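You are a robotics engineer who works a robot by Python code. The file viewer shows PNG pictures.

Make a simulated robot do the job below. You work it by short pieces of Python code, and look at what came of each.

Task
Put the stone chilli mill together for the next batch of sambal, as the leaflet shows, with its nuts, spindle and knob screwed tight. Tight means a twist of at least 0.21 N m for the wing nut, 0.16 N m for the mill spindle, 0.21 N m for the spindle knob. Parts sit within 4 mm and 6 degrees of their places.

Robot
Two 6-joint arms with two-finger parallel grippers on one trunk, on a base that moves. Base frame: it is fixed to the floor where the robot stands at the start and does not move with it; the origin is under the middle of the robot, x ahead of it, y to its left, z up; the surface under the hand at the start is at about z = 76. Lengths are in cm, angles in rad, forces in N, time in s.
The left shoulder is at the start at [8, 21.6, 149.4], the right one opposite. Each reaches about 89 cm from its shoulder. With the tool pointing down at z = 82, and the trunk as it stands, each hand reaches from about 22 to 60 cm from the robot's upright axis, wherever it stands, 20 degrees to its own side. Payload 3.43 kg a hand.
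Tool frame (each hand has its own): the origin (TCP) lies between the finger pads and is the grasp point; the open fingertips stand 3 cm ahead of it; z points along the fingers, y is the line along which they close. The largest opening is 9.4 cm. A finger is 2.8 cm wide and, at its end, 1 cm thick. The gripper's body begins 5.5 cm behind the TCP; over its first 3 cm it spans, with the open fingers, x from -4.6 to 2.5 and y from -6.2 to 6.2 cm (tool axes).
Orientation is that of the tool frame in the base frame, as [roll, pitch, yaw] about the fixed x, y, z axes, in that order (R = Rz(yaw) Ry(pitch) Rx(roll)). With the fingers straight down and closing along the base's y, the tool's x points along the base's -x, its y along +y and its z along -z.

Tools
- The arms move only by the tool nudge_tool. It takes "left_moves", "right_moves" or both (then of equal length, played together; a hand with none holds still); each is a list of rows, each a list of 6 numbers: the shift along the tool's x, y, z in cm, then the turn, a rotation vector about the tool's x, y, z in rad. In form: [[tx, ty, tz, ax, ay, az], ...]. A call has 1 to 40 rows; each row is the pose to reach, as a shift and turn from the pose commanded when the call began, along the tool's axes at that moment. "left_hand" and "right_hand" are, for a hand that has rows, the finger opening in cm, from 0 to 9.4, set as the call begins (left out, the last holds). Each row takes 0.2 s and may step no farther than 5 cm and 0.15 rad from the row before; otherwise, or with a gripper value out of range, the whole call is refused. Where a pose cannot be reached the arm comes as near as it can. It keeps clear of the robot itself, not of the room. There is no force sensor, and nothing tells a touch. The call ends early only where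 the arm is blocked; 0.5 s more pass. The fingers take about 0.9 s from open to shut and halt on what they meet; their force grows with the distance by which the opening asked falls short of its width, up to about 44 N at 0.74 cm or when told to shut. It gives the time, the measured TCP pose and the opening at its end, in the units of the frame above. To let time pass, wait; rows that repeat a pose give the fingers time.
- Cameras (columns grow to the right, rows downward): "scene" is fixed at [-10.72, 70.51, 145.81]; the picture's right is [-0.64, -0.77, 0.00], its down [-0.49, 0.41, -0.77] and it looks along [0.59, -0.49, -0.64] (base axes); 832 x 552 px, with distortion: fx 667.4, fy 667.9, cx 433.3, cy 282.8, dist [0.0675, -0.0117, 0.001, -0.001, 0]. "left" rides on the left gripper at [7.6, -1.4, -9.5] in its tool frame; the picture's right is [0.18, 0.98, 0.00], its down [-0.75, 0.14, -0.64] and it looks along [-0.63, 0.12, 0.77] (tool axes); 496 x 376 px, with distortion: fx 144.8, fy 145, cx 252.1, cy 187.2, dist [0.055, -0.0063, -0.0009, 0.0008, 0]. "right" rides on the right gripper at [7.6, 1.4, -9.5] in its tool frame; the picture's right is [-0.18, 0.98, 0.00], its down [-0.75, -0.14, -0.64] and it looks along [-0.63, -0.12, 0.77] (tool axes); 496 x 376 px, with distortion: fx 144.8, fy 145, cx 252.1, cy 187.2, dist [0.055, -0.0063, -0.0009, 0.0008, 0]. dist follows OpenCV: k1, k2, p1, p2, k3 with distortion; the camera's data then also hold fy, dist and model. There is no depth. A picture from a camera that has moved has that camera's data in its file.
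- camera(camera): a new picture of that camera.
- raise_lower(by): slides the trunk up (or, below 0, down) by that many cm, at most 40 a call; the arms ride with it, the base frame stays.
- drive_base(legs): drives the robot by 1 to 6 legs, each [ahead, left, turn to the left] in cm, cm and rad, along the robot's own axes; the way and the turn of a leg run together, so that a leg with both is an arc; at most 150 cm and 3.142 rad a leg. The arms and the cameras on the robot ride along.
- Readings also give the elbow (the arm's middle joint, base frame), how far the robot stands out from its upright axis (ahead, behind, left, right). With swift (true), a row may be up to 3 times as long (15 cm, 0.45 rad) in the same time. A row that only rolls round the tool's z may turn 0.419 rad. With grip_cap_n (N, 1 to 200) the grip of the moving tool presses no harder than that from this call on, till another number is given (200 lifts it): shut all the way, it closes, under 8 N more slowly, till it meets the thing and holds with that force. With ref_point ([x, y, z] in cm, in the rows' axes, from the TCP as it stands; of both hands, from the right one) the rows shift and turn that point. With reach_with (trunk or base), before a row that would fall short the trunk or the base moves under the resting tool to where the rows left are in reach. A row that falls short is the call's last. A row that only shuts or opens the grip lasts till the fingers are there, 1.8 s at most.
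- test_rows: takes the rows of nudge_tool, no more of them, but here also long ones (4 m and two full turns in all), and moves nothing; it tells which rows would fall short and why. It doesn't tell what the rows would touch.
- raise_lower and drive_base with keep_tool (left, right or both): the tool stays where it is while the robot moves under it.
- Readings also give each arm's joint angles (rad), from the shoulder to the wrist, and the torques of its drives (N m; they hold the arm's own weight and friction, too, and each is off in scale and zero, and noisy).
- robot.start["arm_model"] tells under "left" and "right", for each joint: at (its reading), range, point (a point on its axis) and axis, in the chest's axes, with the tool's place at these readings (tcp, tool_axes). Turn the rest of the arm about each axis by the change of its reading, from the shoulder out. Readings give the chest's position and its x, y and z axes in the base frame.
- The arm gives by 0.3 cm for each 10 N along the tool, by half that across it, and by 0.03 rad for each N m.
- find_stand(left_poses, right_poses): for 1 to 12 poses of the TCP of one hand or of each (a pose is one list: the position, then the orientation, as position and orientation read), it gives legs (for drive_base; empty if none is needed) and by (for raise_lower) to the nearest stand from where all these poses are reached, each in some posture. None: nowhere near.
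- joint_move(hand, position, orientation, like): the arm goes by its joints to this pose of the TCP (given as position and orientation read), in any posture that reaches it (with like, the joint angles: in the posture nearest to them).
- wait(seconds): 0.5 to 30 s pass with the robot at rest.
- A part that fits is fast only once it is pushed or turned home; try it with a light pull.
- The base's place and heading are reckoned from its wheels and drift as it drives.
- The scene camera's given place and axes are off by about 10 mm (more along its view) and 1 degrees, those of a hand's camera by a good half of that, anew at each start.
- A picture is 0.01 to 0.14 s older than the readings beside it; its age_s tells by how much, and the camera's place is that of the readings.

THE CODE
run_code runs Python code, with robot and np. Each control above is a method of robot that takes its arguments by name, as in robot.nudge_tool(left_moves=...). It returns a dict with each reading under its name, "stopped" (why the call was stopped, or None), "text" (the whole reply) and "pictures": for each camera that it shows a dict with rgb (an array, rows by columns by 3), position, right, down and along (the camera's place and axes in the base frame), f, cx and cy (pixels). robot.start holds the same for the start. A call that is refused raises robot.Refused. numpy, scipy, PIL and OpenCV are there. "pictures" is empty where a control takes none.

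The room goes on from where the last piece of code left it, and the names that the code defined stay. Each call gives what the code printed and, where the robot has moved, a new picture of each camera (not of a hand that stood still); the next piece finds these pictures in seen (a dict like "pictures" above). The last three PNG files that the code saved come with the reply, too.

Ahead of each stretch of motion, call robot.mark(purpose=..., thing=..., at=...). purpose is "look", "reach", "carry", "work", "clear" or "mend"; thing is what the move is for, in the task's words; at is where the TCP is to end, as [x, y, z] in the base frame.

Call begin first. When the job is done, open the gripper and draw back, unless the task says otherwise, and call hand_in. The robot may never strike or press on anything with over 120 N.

Request:
begin()

```text
The code runs in /workdir/runs/start0.
clock: 0.0
left_position: [40.13, 29.86, 102.78]
left_orientation: [3.141, 0.002, -3.14]
left_gripper_width: 9.41
left_joint angles: [0.255, -0.026, 0.0, 2.037, 0.002, -2.011, -0.255]
left_joint torques: [0.14, 7.99, 0.0, 6.67, 0.0, 0.05, 0.05]
left_elbow: [10.83, 22.23, 113.13]
right_position: [53.02, -4.59, 107.32]
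right_orientation: [-3.142, 0.002, -3.14]
right_gripper_width: 9.39
right_joint angles: [-0.361, 0.408, 0.0, 1.604, 0.0, -2.011, 0.361]
right_joint torques: [-0.79, 11.74, 0.17, 7.77, 0.02, -0.27, -0.03]
right_elbow: [24.62, -15.27, 117.53]
trunk travel left (down, up): [-82.6, 1.4]
robot x, y, heading: [0.2, -0.12, -0.007]
stands out: [58.1, 33.2, 36.1, 30.6]
chest position: [0.03, 0.04, 149.34]
chest axes: [[1.0, 0.0, -0.0002], [0.0, 1.0, 0.0], [0.0002, 0.0, 1.0]]
at 0 s; pictures: scene, right, left
```

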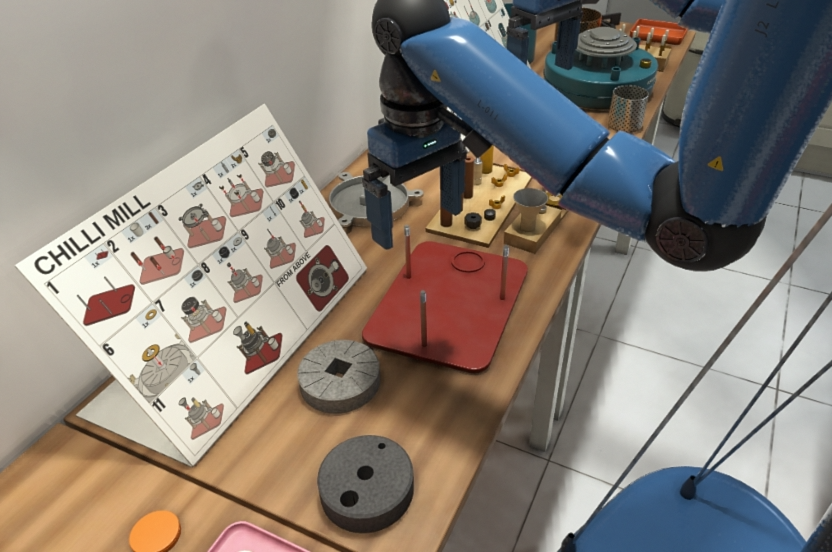

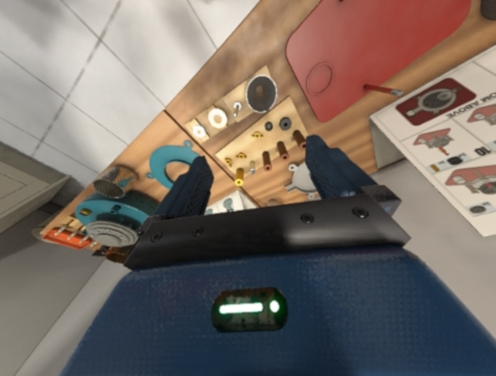

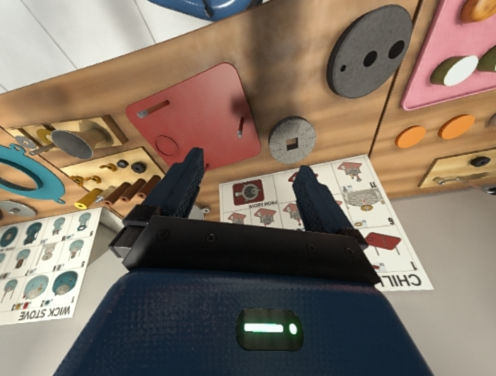

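```python
import numpy as np, cv2
from PIL import Image
print(robot.start.keys())
for k,v in robot.start.items():
    if k not in('pictures','text'): print(k,v)
P=robot.start['pictures']
for c in P:
    print(c,{k:(v if k!='rgb' else v.shape) for k,v in P[c].items()})
def crop(img,box,s,name):
    im=Image.fromarray(img).crop(box); im=im.resize((int(im.width*s),int(im.height*s)),Image.LANCZOS); im.save(name)
crop(P['scene']['rgb'],(0,90,380,480),3.5,'a.png')
crop(P['scene']['rgb'],(310,120,600,400),4.5,'b.png')
```

```text
dict_keys(['stopped', 'text', 'clock', 'left_position', 'left_orientation', 'left_gripper_width', 'left_joint angles', 'left_joint torques', 'left_elbow', 'right_position', 'right_orientation', 'right_gripper_width', 'right_joint angles', 'right_joint torques', 'right_elbow', 'trunk travel left (down, up)', 'robot x, y, heading', 'stands out', 'chest position', 'chest axes', 'pictures', 'arm_model'])
stopped None
clock 0.0
left_position [40.13, 29.86, 102.78]
left_orientation [3.141, 0.002, -3.14]
left_gripper_width 9.41
left_joint angles [0.255, -0.026, 0.0, 2.037, 0.002, -2.011, -0.255]
left_joint torques [0.14, 7.99, 0.0, 6.67, 0.0, 0.05, 0.05]
left_elbow [10.83, 22.23, 113.13]
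right_position [53.02, -4.59, 107.32]
right_orientation [-3.142, 0.002, -3.14]
right_gripper_width 9.39
right_joint angles [-0.361, 0.408, 0.0, 1.604, 0.0, -2.011, 0.361]
right_joint torques [-0.79, 11.74, 0.17, 7.77, 0.02, -0.27, -0.03]
right_elbow [24.62, -15.27, 117.53]
trunk travel left (down, up) [-82.6, 1.4]
robot x, y, heading [0.2, -0.12, -0.007]
stands out [58.1, 33.2, 36.1, 30.6]
chest position [0.03, 0.04, 149.34]
chest axes [[1.0, 0.0, -0.0002], [0.0, 1.0, 0.0], [0.0002, 0.0, 1.0]]
arm_model {'left': {'at': [0.25569, -0.02601, 0.0, 2.0375, 0.00105, -2.0101, -0.25412], 'range': [[-1.8675, 1.8675], [-1.15192, 2.16421], [0.0, 0.0], [0.03491, 2.56563], [-2.86234, 2.86234], [-2.00713, 2.00713], [-3.00197, 3.00197]], 'point': [[7.97, 21.56, 10.21], [7.97, 21.56, 0.02], [7.7, 21.48, -10.85], [10.65, 22.25, -36.3], [21.06, 24.98, -35.31], [39.96, 29.92, -26.1], [39.97, 29.91, -33.1]], 'axis': [[-0.0002, 0.0, 1.0], [0.2529, -0.9675, 0.0], [0.0, 0.0, 0.0], [0.2529, -0.9675, 0.0], [-0.8749, -0.2287, -0.4268], [0.2524, -0.9676, 0.001], [-0.0019, 0.0005, 1.0]], 'slides': [False, False, False, False, False, False, False], 'tcp': [40.0, 29.91, -46.6], 'tool_axes': [[-1.0, -0.0011, -0.0019], [-0.0011, 1.0, -0.0005], [0.0019, -0.0005, -1.0]]}, 'right': {'at': [-0.36146, 0.40771, 0.0, 1.60361, 0.0, -2.0101, 0.36128], 'range': [[-1.8675, 1.8675], [-1.15192, 2.16421], [0.0, 0.0], [0.03491, 2.56563], [-2.86234, 2.86234], [-2.00713, 2.00713], [-3.00197, 3.00197]], 'point': [[7.97, -21.57, 10.21], [7.97, -21.57, 0.02], [12.0, -20.05, -9.96], [24.6, -15.29, -31.78], [34.67, -11.48, -30.79], [52.94, -4.57, -21.58], [52.95, -4.57, -28.58]], 'axis': [[0.0002, 0.0, -1.0], [0.3536, -0.9354, 0.0], [0.0, 0.0, 0.0], [0.3536, -0.9354, 0.0], [0.846, 0.3198, 0.4266], [0.3536, -0.9354, 0.0001],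 [0.0014, 0.0004, -1.0]], 'slides': [False, False, False, False, False, False, False], 'tcp': [52.97, -4.56, -42.08], 'tool_axes': [[-1.0, 0.0, -0.0014], [0.0, 1.0, 0.0004], [0.0014, 0.0004, -1.0]]}}
scene {'position': array([-10.72,  70.51, 145.81]), 'right': array([-0.6359, -0.7718,  0.    ]), 'down': array([-0.495 ,  0.4079, -0.7672]), 'along': array([ 0.5921, -0.4879, -0.6414]), 'f': 667.4, 'cx': 433.3, 'cy': 282.8, 'fy': 667.9, 'dist': array([ 0.0675, -0.0117,  0.001 , -0.001 ,  0.    ]), 'model': 'radial', 'age_s': 0.113, 'rgb': (552, 832, 3)}
right {'position': array([ 45.3 ,  -3.11, 116.67]), 'right': array([1.851e-01, 9.827e-01, 8.000e-04]), 'down': array([ 0.7525, -0.1423,  0.643 ]), 'along': array([ 0.632 , -0.1184, -0.7658]), 'f': 144.8, 'cx': 252.1, 'cy': 187.2, 'fy': 145.0, 'dist': array([ 0.055 , -0.0063, -0.0009,  0.0008,  0.    ]), 'model': 'radial', 'age_s': 0.093, 'rgb': (376, 496, 3)}
left {'position': array([ 32.52,  28.56, 112.19]), 'right': array([-1.853e-01,  9.827e-01, -6.000e-04]), 'down': array([0.7522, 0.1422, 0.6435]), 'along': array([ 0.6325,  0.1188, -0.7654]), 'f': 144.8, 'cx': 252.1, 'cy': 187.2, 'fy': 145.0, 'dist': array([ 0.055 , -0.0063, -0.0009,  0.0008,  0.    ]), 'model': 'radial', 'age_s': 0.11, 'rgb': (376, 496, 3)}
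at 0 s; pictures: a.png, b.png
```

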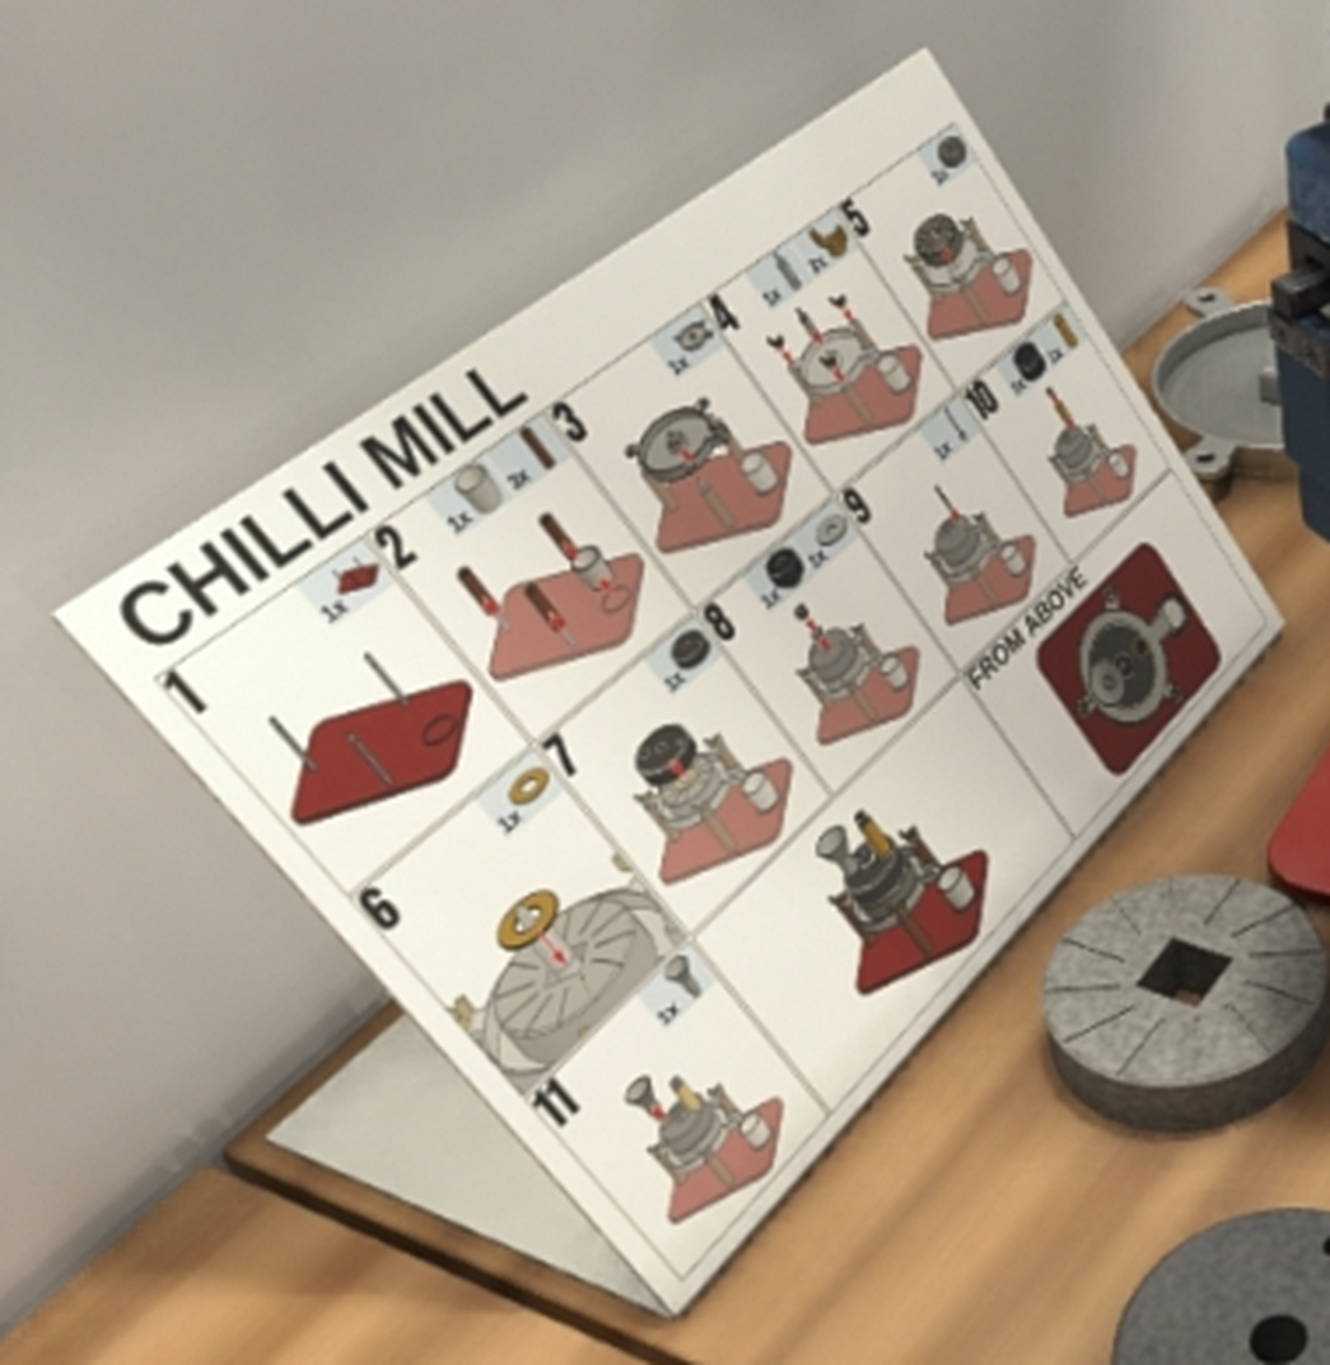

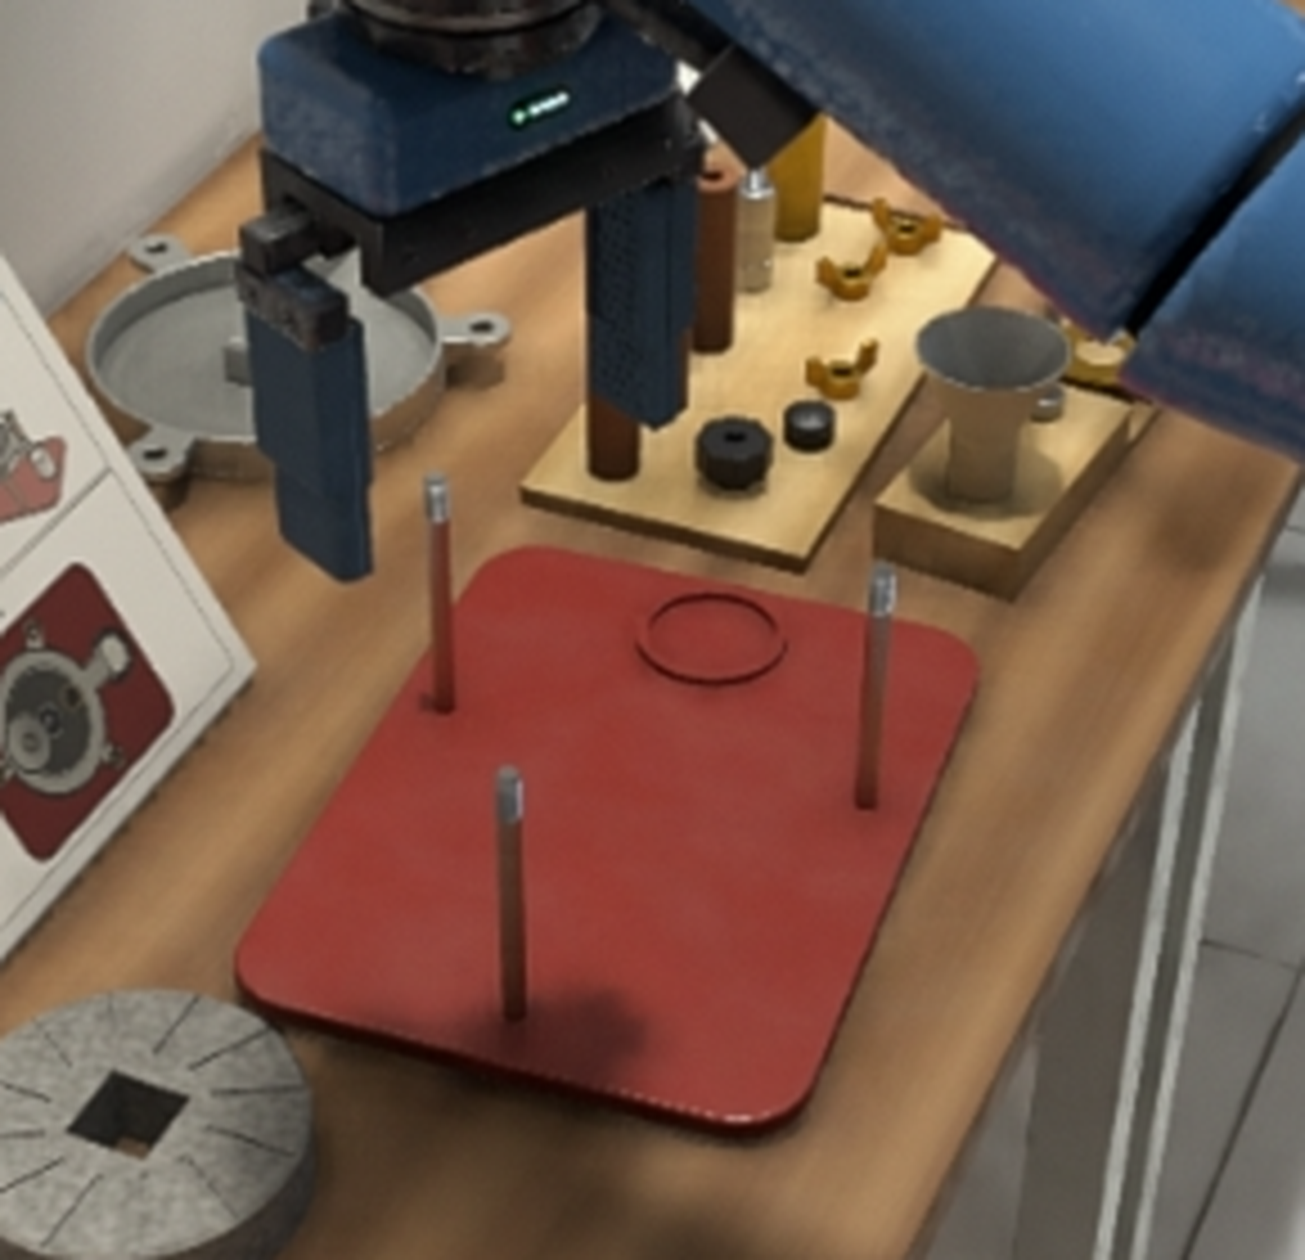

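```python
imgs=[robot.camera(camera='scene')['pictures']['scene']['rgb'].astype(float) for i in range(6)]
print([np.abs(imgs[0]-i).mean() for i in imgs])
S=np.mean(imgs,0).astype(np.uint8)
src=np.float32([[15.5,265],[264.5,103.5],[366.5,268],[193,466]])
W,H=1800,1300
M=cv2.getPerspectiveTransform(src,np.float32([[0,0],[W,0],[W,H],[0,H]]))
R=cv2.warpPerspective(S,M,(W,H),flags=cv2.INTER_LANCZOS4)
Image.fromarray(R).save('a.png')
crop(P['right']['rgb'],(130,0,430,230),5,'b.png')
crop(P['left']['rgb'],(0,0,496,330),3,'c.png')
```

```text
[np.float64(0.0), np.float64(0.8053196708937198), np.float64(0.8051389469528056), np.float64(0.8057979724080268), np.float64(0.805488782051282), np.float64(0.8066398992010405)]
at 0 s; pictures: a.png, b.png, c.png
```

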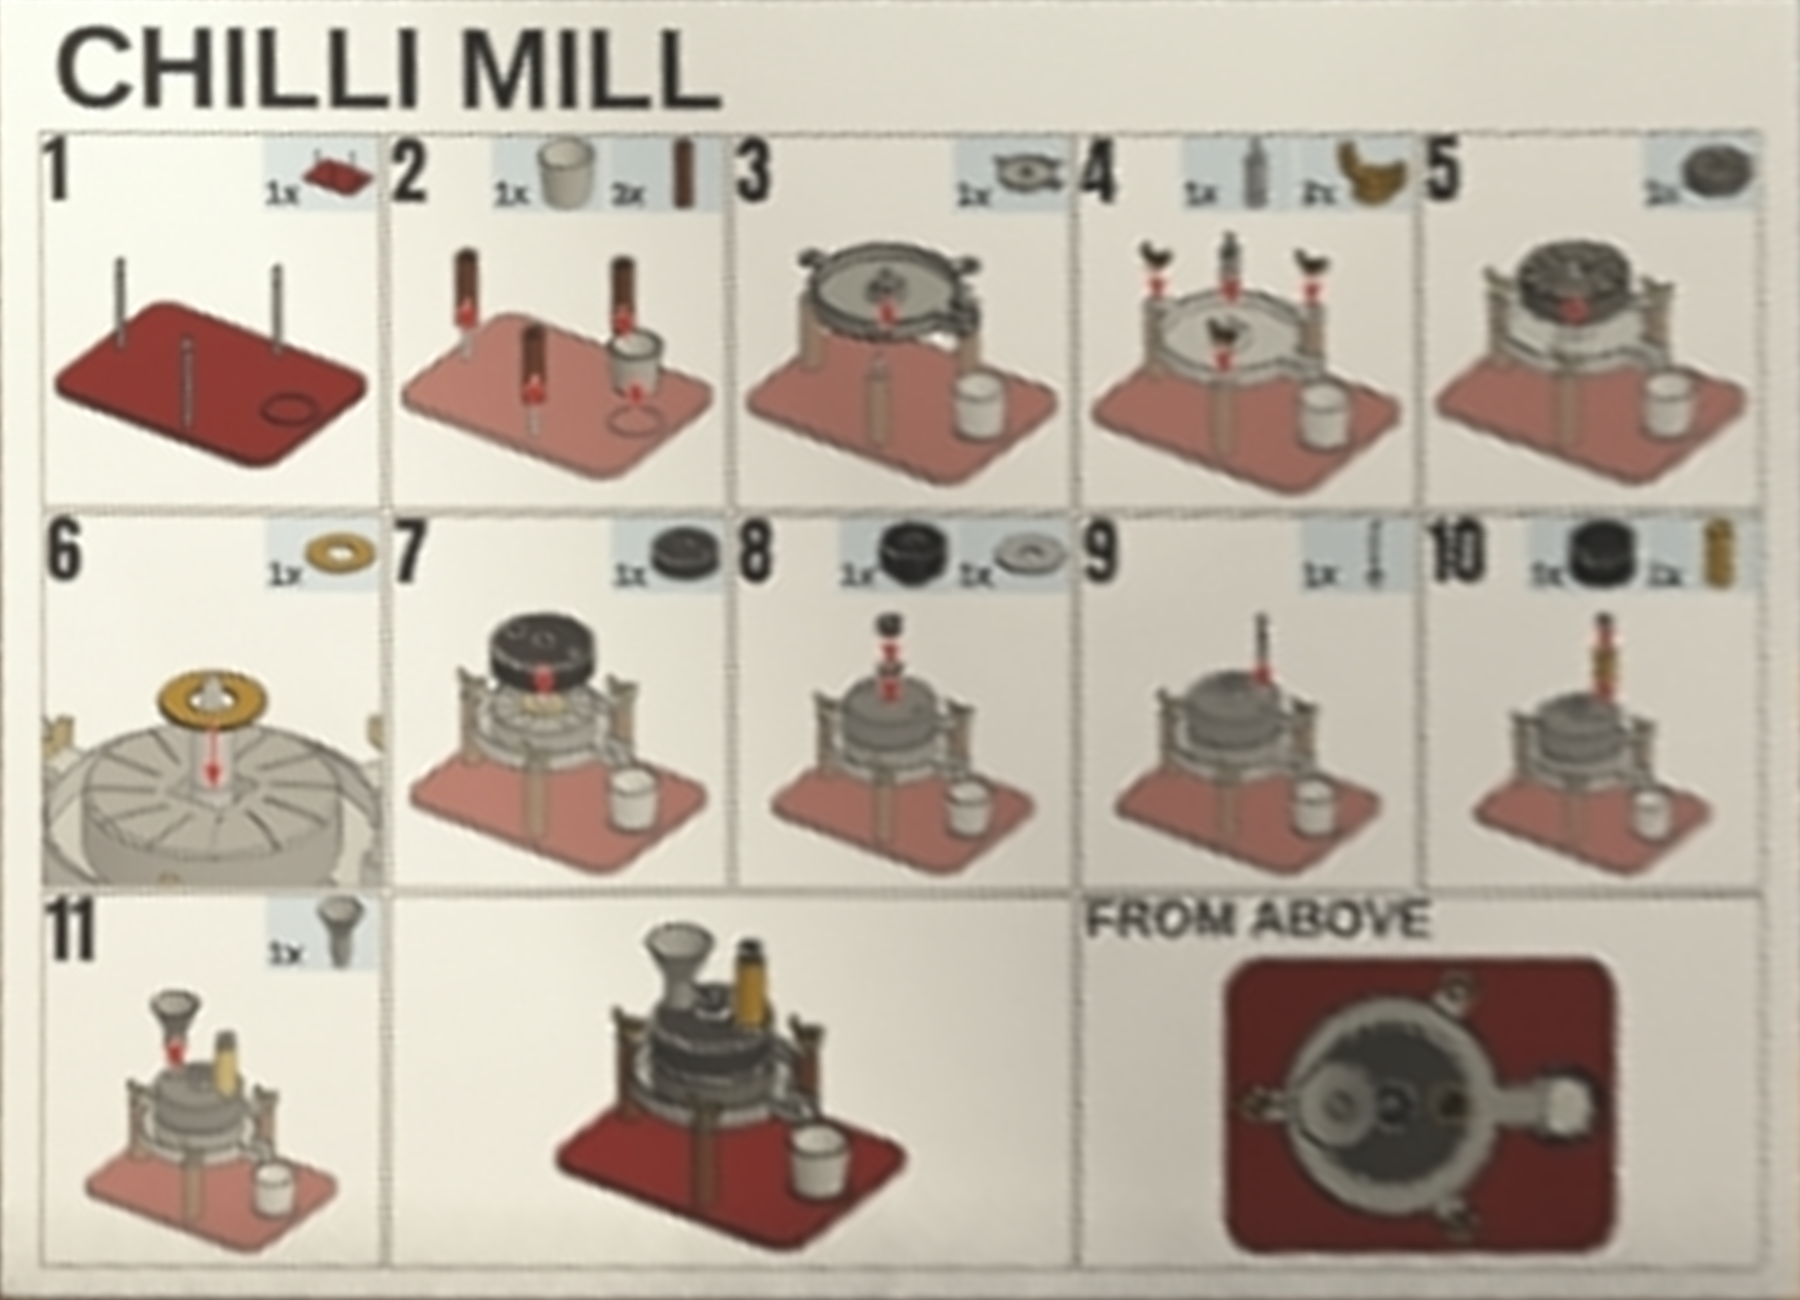

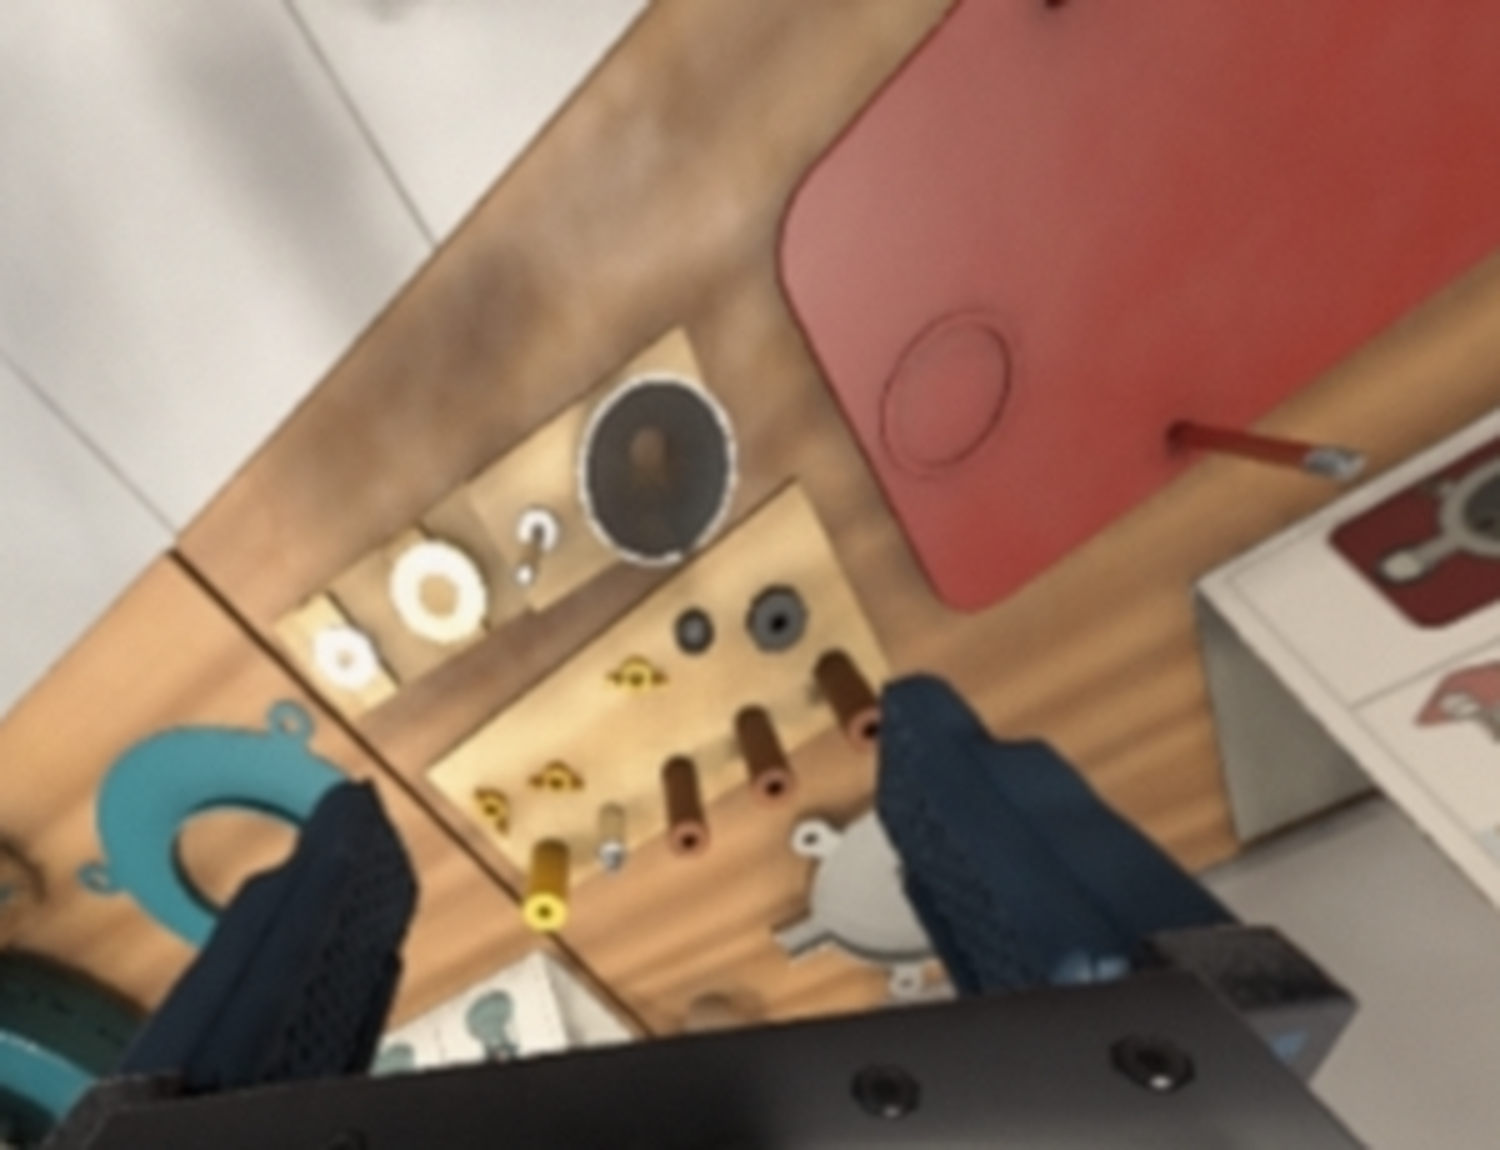

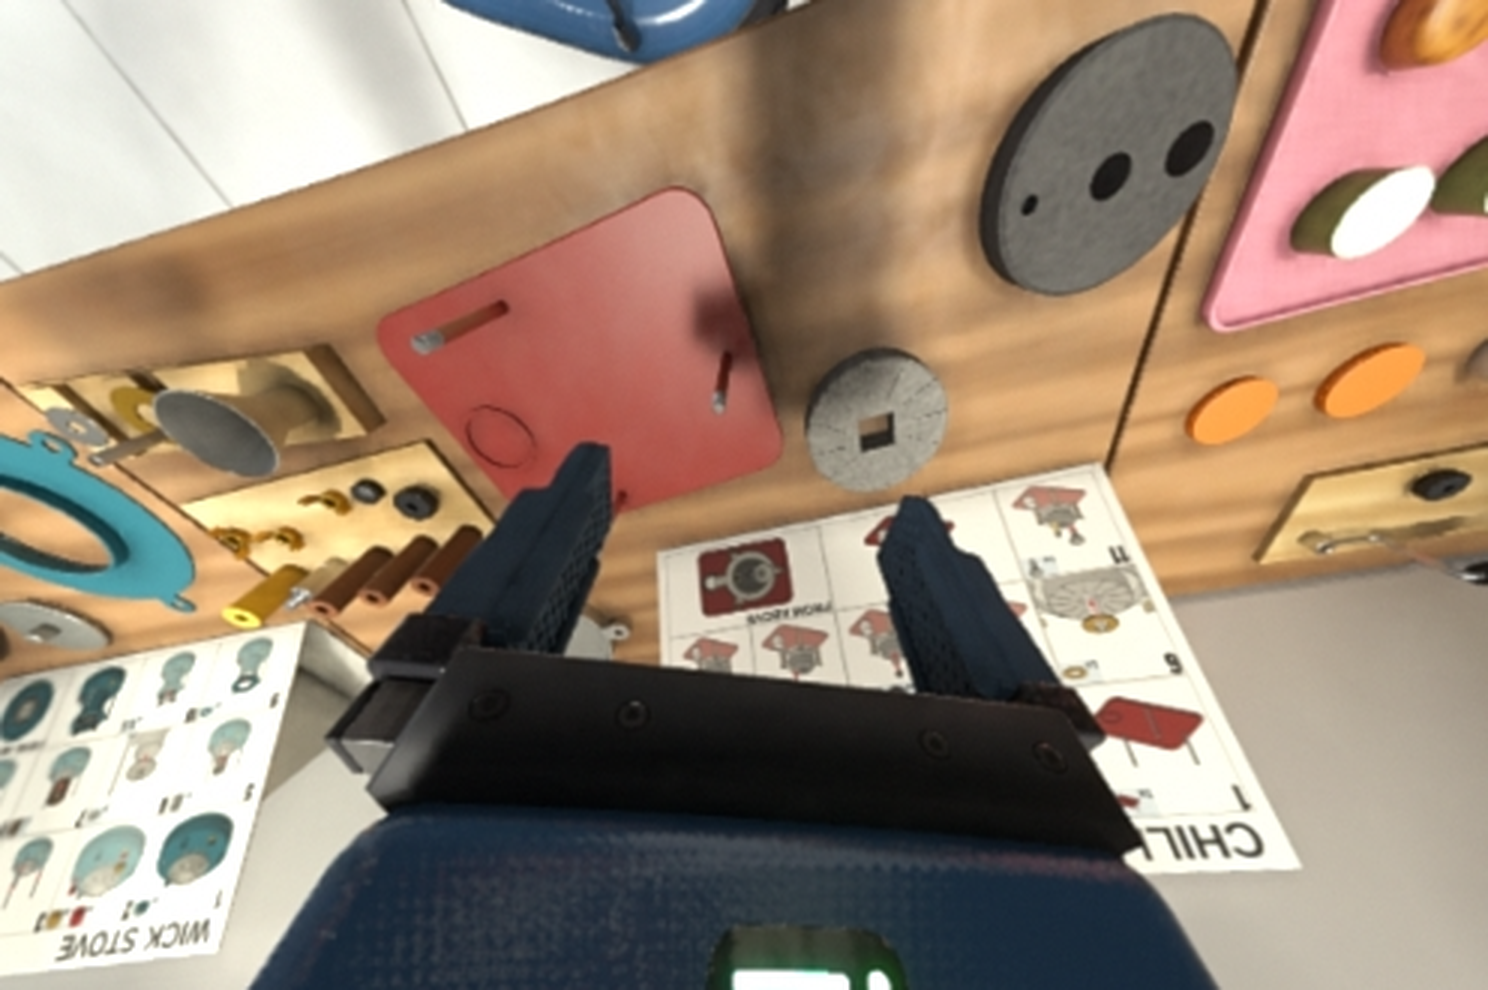

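```python
from scipy.spatial.transform import Rotation as Rot
from scipy.optimize import least_squares
def Kd(p): return np.array([[p['f'],0,p['cx']],[0,p['fy'],p['cy']],[0,0,1]]),np.array(p['dist'],float)
def camR(p):
    R=np.array([p['right'],p['down'],p['along']]).T
    u,s,vt=np.linalg.svd(R); return u@vt
def proj(p,X):
    X=np.asarray(X,float); sh=X.shape[:-1]; X=X.reshape(-1,3)
    c=(X-p['position'])@camR(p)
    x=c[:,0]/c[:,2]; y=c[:,1]/c[:,2]; r2=x*x+y*y
    k1,k2,p1,p2,k3=p['dist']
    f=1+k1*r2+k2*r2**2+k3*r2**3
    xd=x*f+2*p1*x*y+p2*(r2+2*x*x); yd=y*f+p1*(r2+2*y*y)+2*p2*x*y
    uv=np.stack([p['f']*xd+p['cx'],p['fy']*yd+p['cy']],-1)
    uv[(c[:,2]<=0)|(r2>7)]=-1e4
    return uv.reshape(sh+(2,))
def ray(p,uv):
    K,d=Kd(p)
    n=cv2.undistortPointsIter(np.array(uv,float).reshape(-1,1,2),K,d,None,None,(cv2.TERM_CRITERIA_COUNT|cv2.TERM_CRITERIA_EPS,50,1e-9)).reshape(-1,2)
    v=np.c_[n,np.ones(len(n))]@camR(p).T
    v/=np.linalg.norm(v,axis=1)[:,None]
    return v.reshape(np.shape(uv)[:-1]+(3,))
def onz(p,uv,z):
    v=ray(p,uv); t=(z-p['position'][2])/v[...,2]
    return p['position']+v*t[...,None]
def tri(obs):
    A=np.zeros((3,3)); b=np.zeros(3)
    for p,uv in obs:
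        v=ray(p,uv); w=1/1.0; Q=np.eye(3)-np.outer(v,v); A+=Q; b+=Q@p['position']
    X=np.linalg.solve(A,b)
    return X,[np.round(proj(p,X)-uv,1) for p,uv in obs]
def topview(p,z,x0,x1,y0,y1,s=15,grid=5,img=None):
    # picture: up=+x, left=+y
    W=int((y1-y0)*s);H=int((x1-x0)*s)
    yy=y1-(np.arange(W)+.5)/s; xx=x1-(np.arange(H)+.5)/s
    X=np.stack([np.repeat(xx[:,None],W,1),np.repeat(yy[None],H,0),np.full((H,W),z)],-1)
    uv=proj(p,X).astype(np.float32)
    im=cv2.remap(p['rgb'] if img is None else img,uv[...,0],uv[...,1],cv2.INTER_CUBIC)
    if grid:
        for x in np.arange(np.ceil(x0/grid)*grid,x1,grid):
            r=int((x1-x)*s); cv2.line(im,(0,r),(12,r),(0,255,255),1); cv2.putText(im,'%g'%x,(14,r+4),0,.45,(0,255,255),1)
            for y in np.arange(np.ceil(y0/grid)*grid,y1,grid):
                c=int((y1-y)*s); cv2.drawMarker(im,(c,r),(0,255,255),cv2.MARKER_CROSS,5)
        for y in np.arange(np.ceil(y0/grid)*grid,y1,grid):
            c=int((y1-y)*s); cv2.putText(im,'%g'%y,(c-10,14),0,.45,(0,255,255),1)
    return im
P0={c:dict(P[c]) for c in P}
P0['scene']['rgb']=S
for c,n in zip(['scene','left','right'],'abc'):
    Image.fromarray(topview(P0[c],76,15,95,-45,60,s=14)).save(n+'.png')
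```

```text
at 0 s; pictures: a.png, b.png, c.png
```

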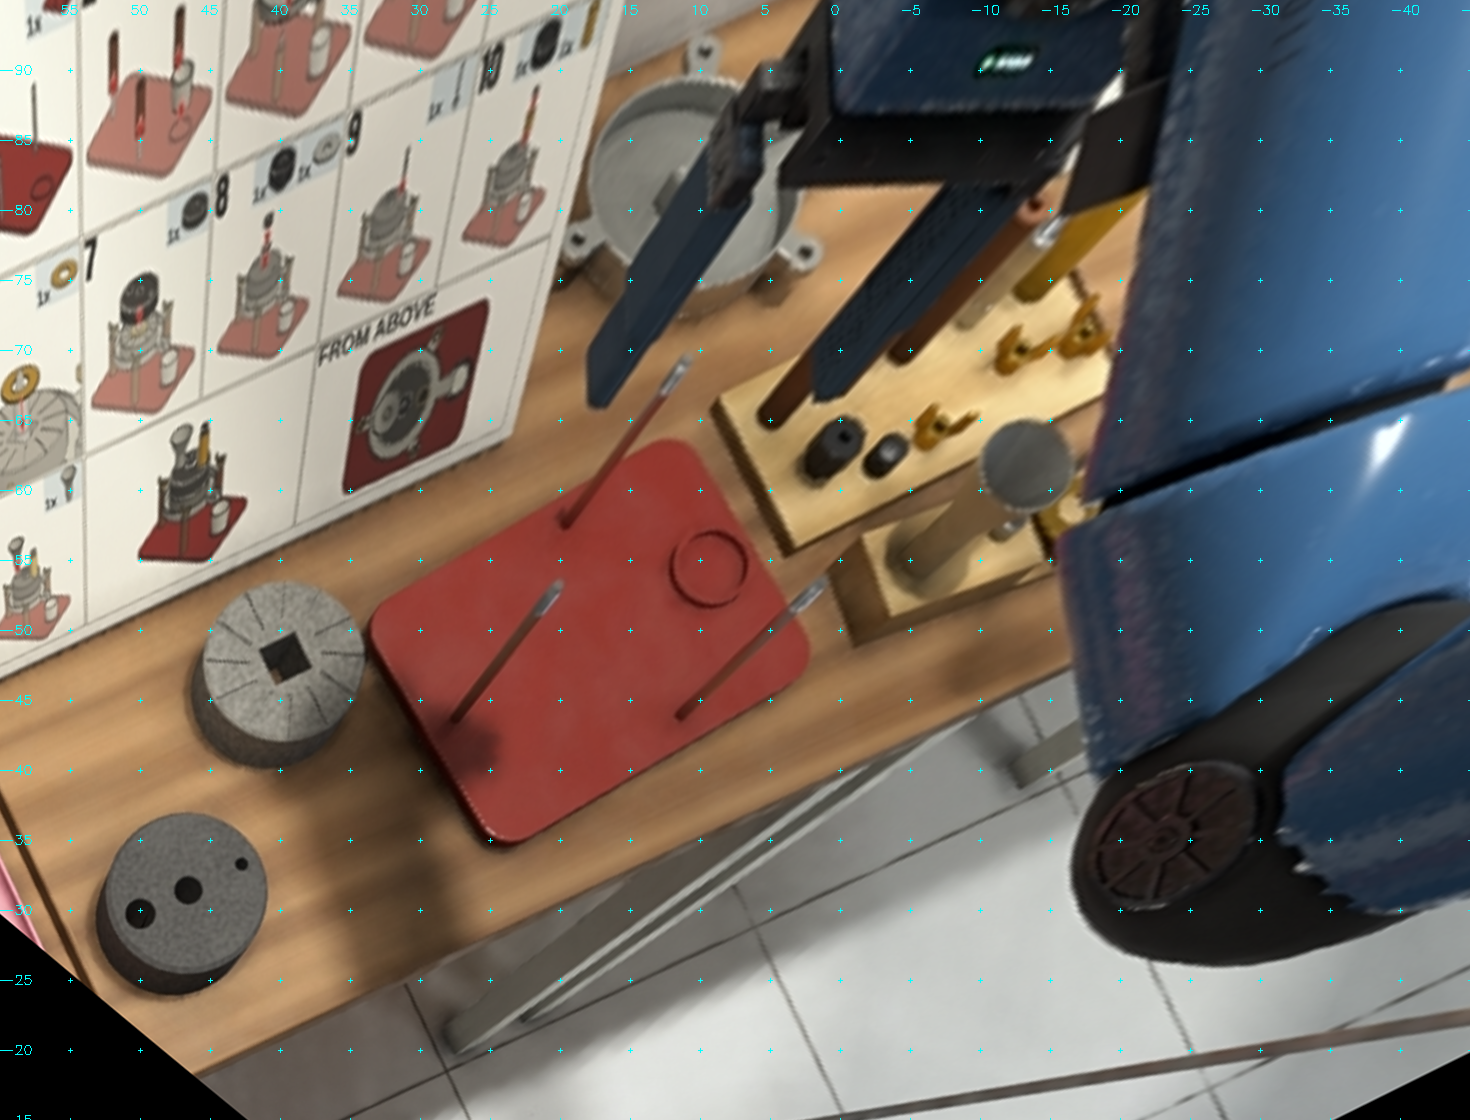

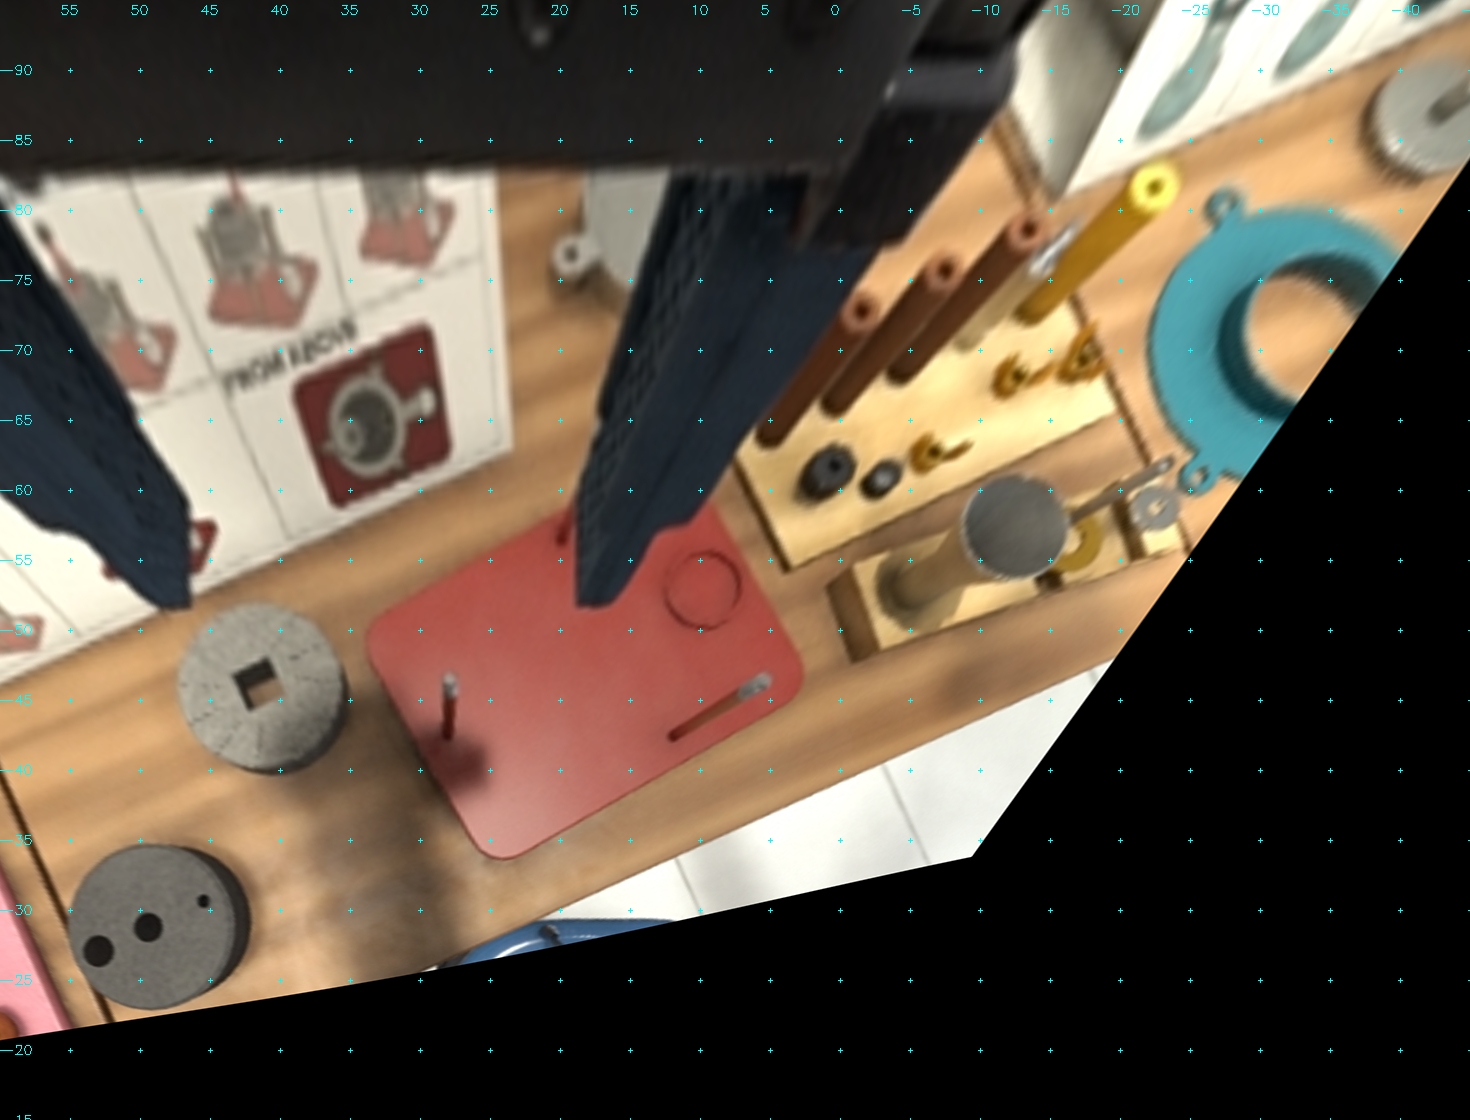

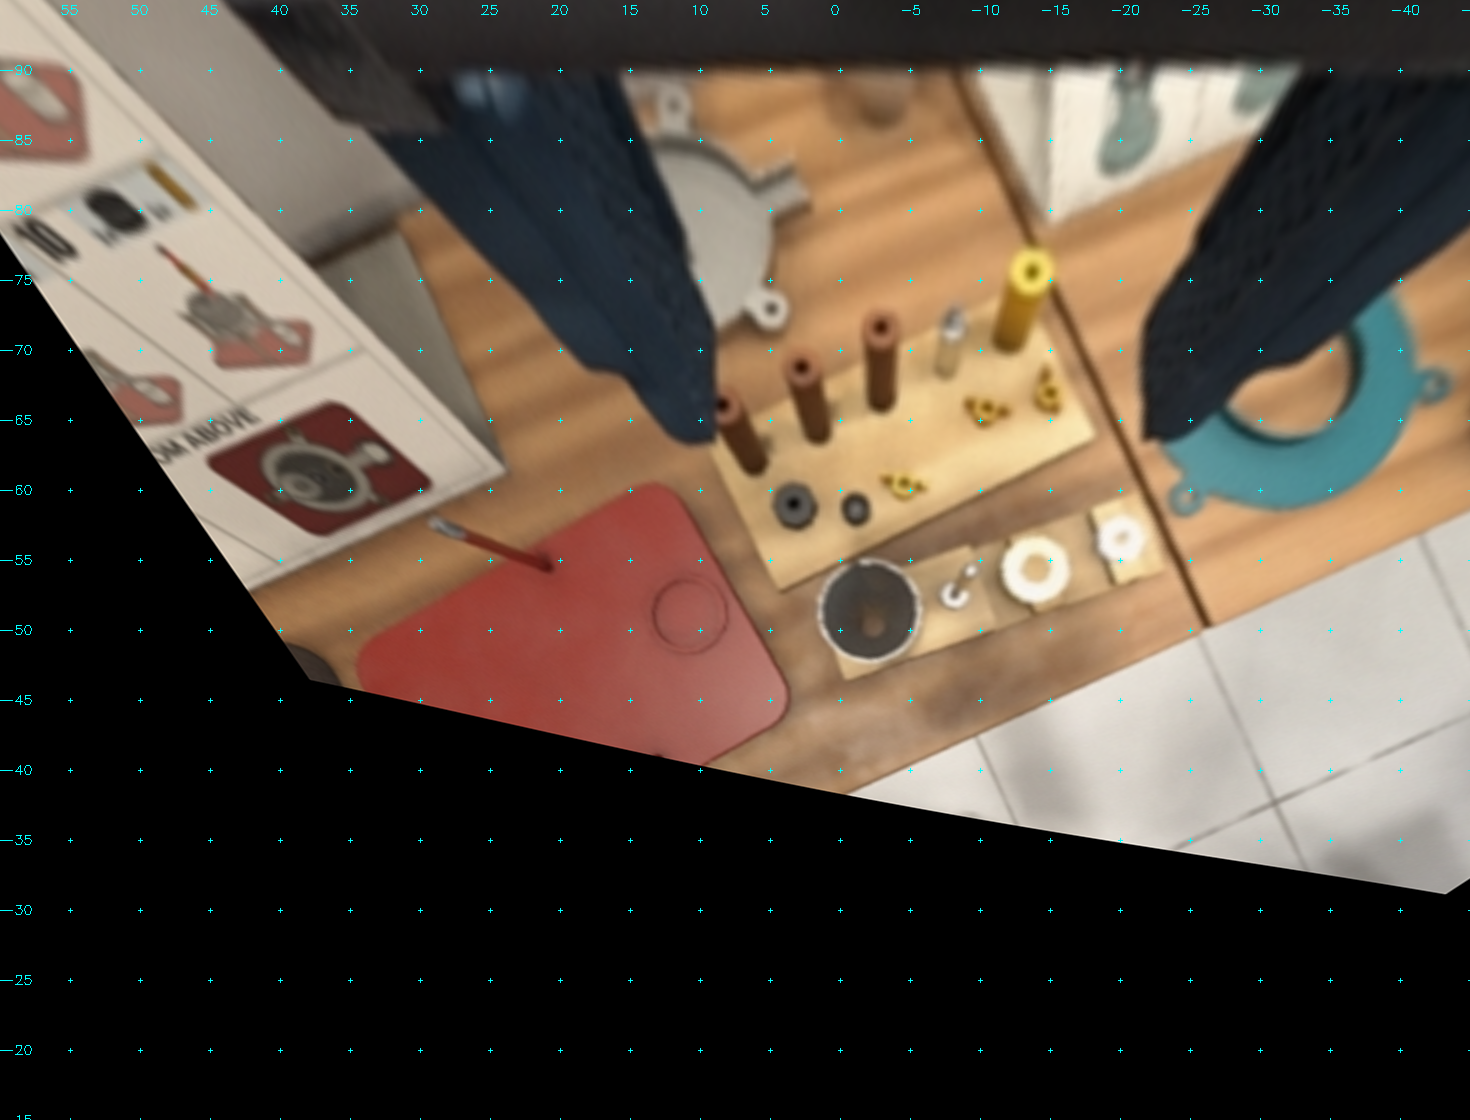

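```python
ps,pl,pr=P0['scene'],P0['left'],P0['right']
print('legs',onz(ps,[541,448],0),onz(ps,[622,251],0),onz(ps,[558,420],0))
e=onz(ps,np.array([[440,550],[600,222]]),76); print('edge',e, np.degrees(np.arctan2(e[1,0]-e[0,0],e[0,1]-e[1,1])))
print('rodfoot',tri([(ps,[688,492]),(pl,[209,14])]), tri([(ps,[568,548]),(pl,[209,14])]))
for z in (20,30,40): print(z,onz(ps,np.array([[688,492],[690,466],[620,490],[575,535],[780,510]]),z).round(1))
print('stone centre',tri([(ps,[338.5,369]),(pl,[292,143])]), tri([(ps,[365.5,472.5]),(pl,[370,58.7])]))
crop(S,(280,320,440,545),6,'a.png')
crop(S,(420,220,832,552),3,'b.png')
print(robot.find_stand(right_poses=[[86,-3,81,np.pi,0,np.pi],[77,12,80,np.pi,0,np.pi],[46,20,95,np.pi,0,np.pi],[56,-20,80,np.pi,0,np.pi]]))
```

```text
legs [ 53.99188498 -19.3476654    0.        ] [  94.50755066 -104.09728264    0.        ] [ 57.37005704 -29.61506826   0.        ]
edge [[ 18.08734383  45.80847918  76.        ]
 [ 47.73375558 -17.02146749  76.        ]] 25.260357206768408
rodfoot (array([17.78280109, 10.80552915, 56.16231052]), [array([-72.7, -11.4]), array([-31.3, -80.1])]) (array([23.35654042, 10.42307018, 27.95378478]), [array([-1.3,  0.2]), array([-0.6, -0.8])])
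20 [[ 18.  -23.   20. ]
 [ 21.4 -28.9  20. ]
 [ 27.2 -12.2  20. ]
 [ 26.5   3.   20. ]
 [  3.9 -34.   20. ]]
30 [[ 15.7 -15.6  30. ]
 [ 18.9 -21.   30. ]
 [ 24.2  -5.6  30. ]
 [ 23.5   8.3  30. ]
 [  2.8 -25.7  30. ]]
40 [[ 13.4  -8.1  40. ]
 [ 16.3 -13.1  40. ]
 [ 21.2   0.9  40. ]
 [ 20.5  13.7  40. ]
 [  1.6 -17.4  40. ]]
stone centre (array([45.22238333, 40.78686638, 78.50903579]), [array([1.6, 1. ]), array([0.3, 1.1])]) (array([29.18411735, 47.60501067, 79.37861316]), [array([0.9, 0.3]), array([0.1, 0.8])])
{'stopped': None, 'text': 'legs: None\nby: None', 'legs': None, 'by': None, 'pictures': {}}
at 0 s; pictures: scene, a.png, b.png
```

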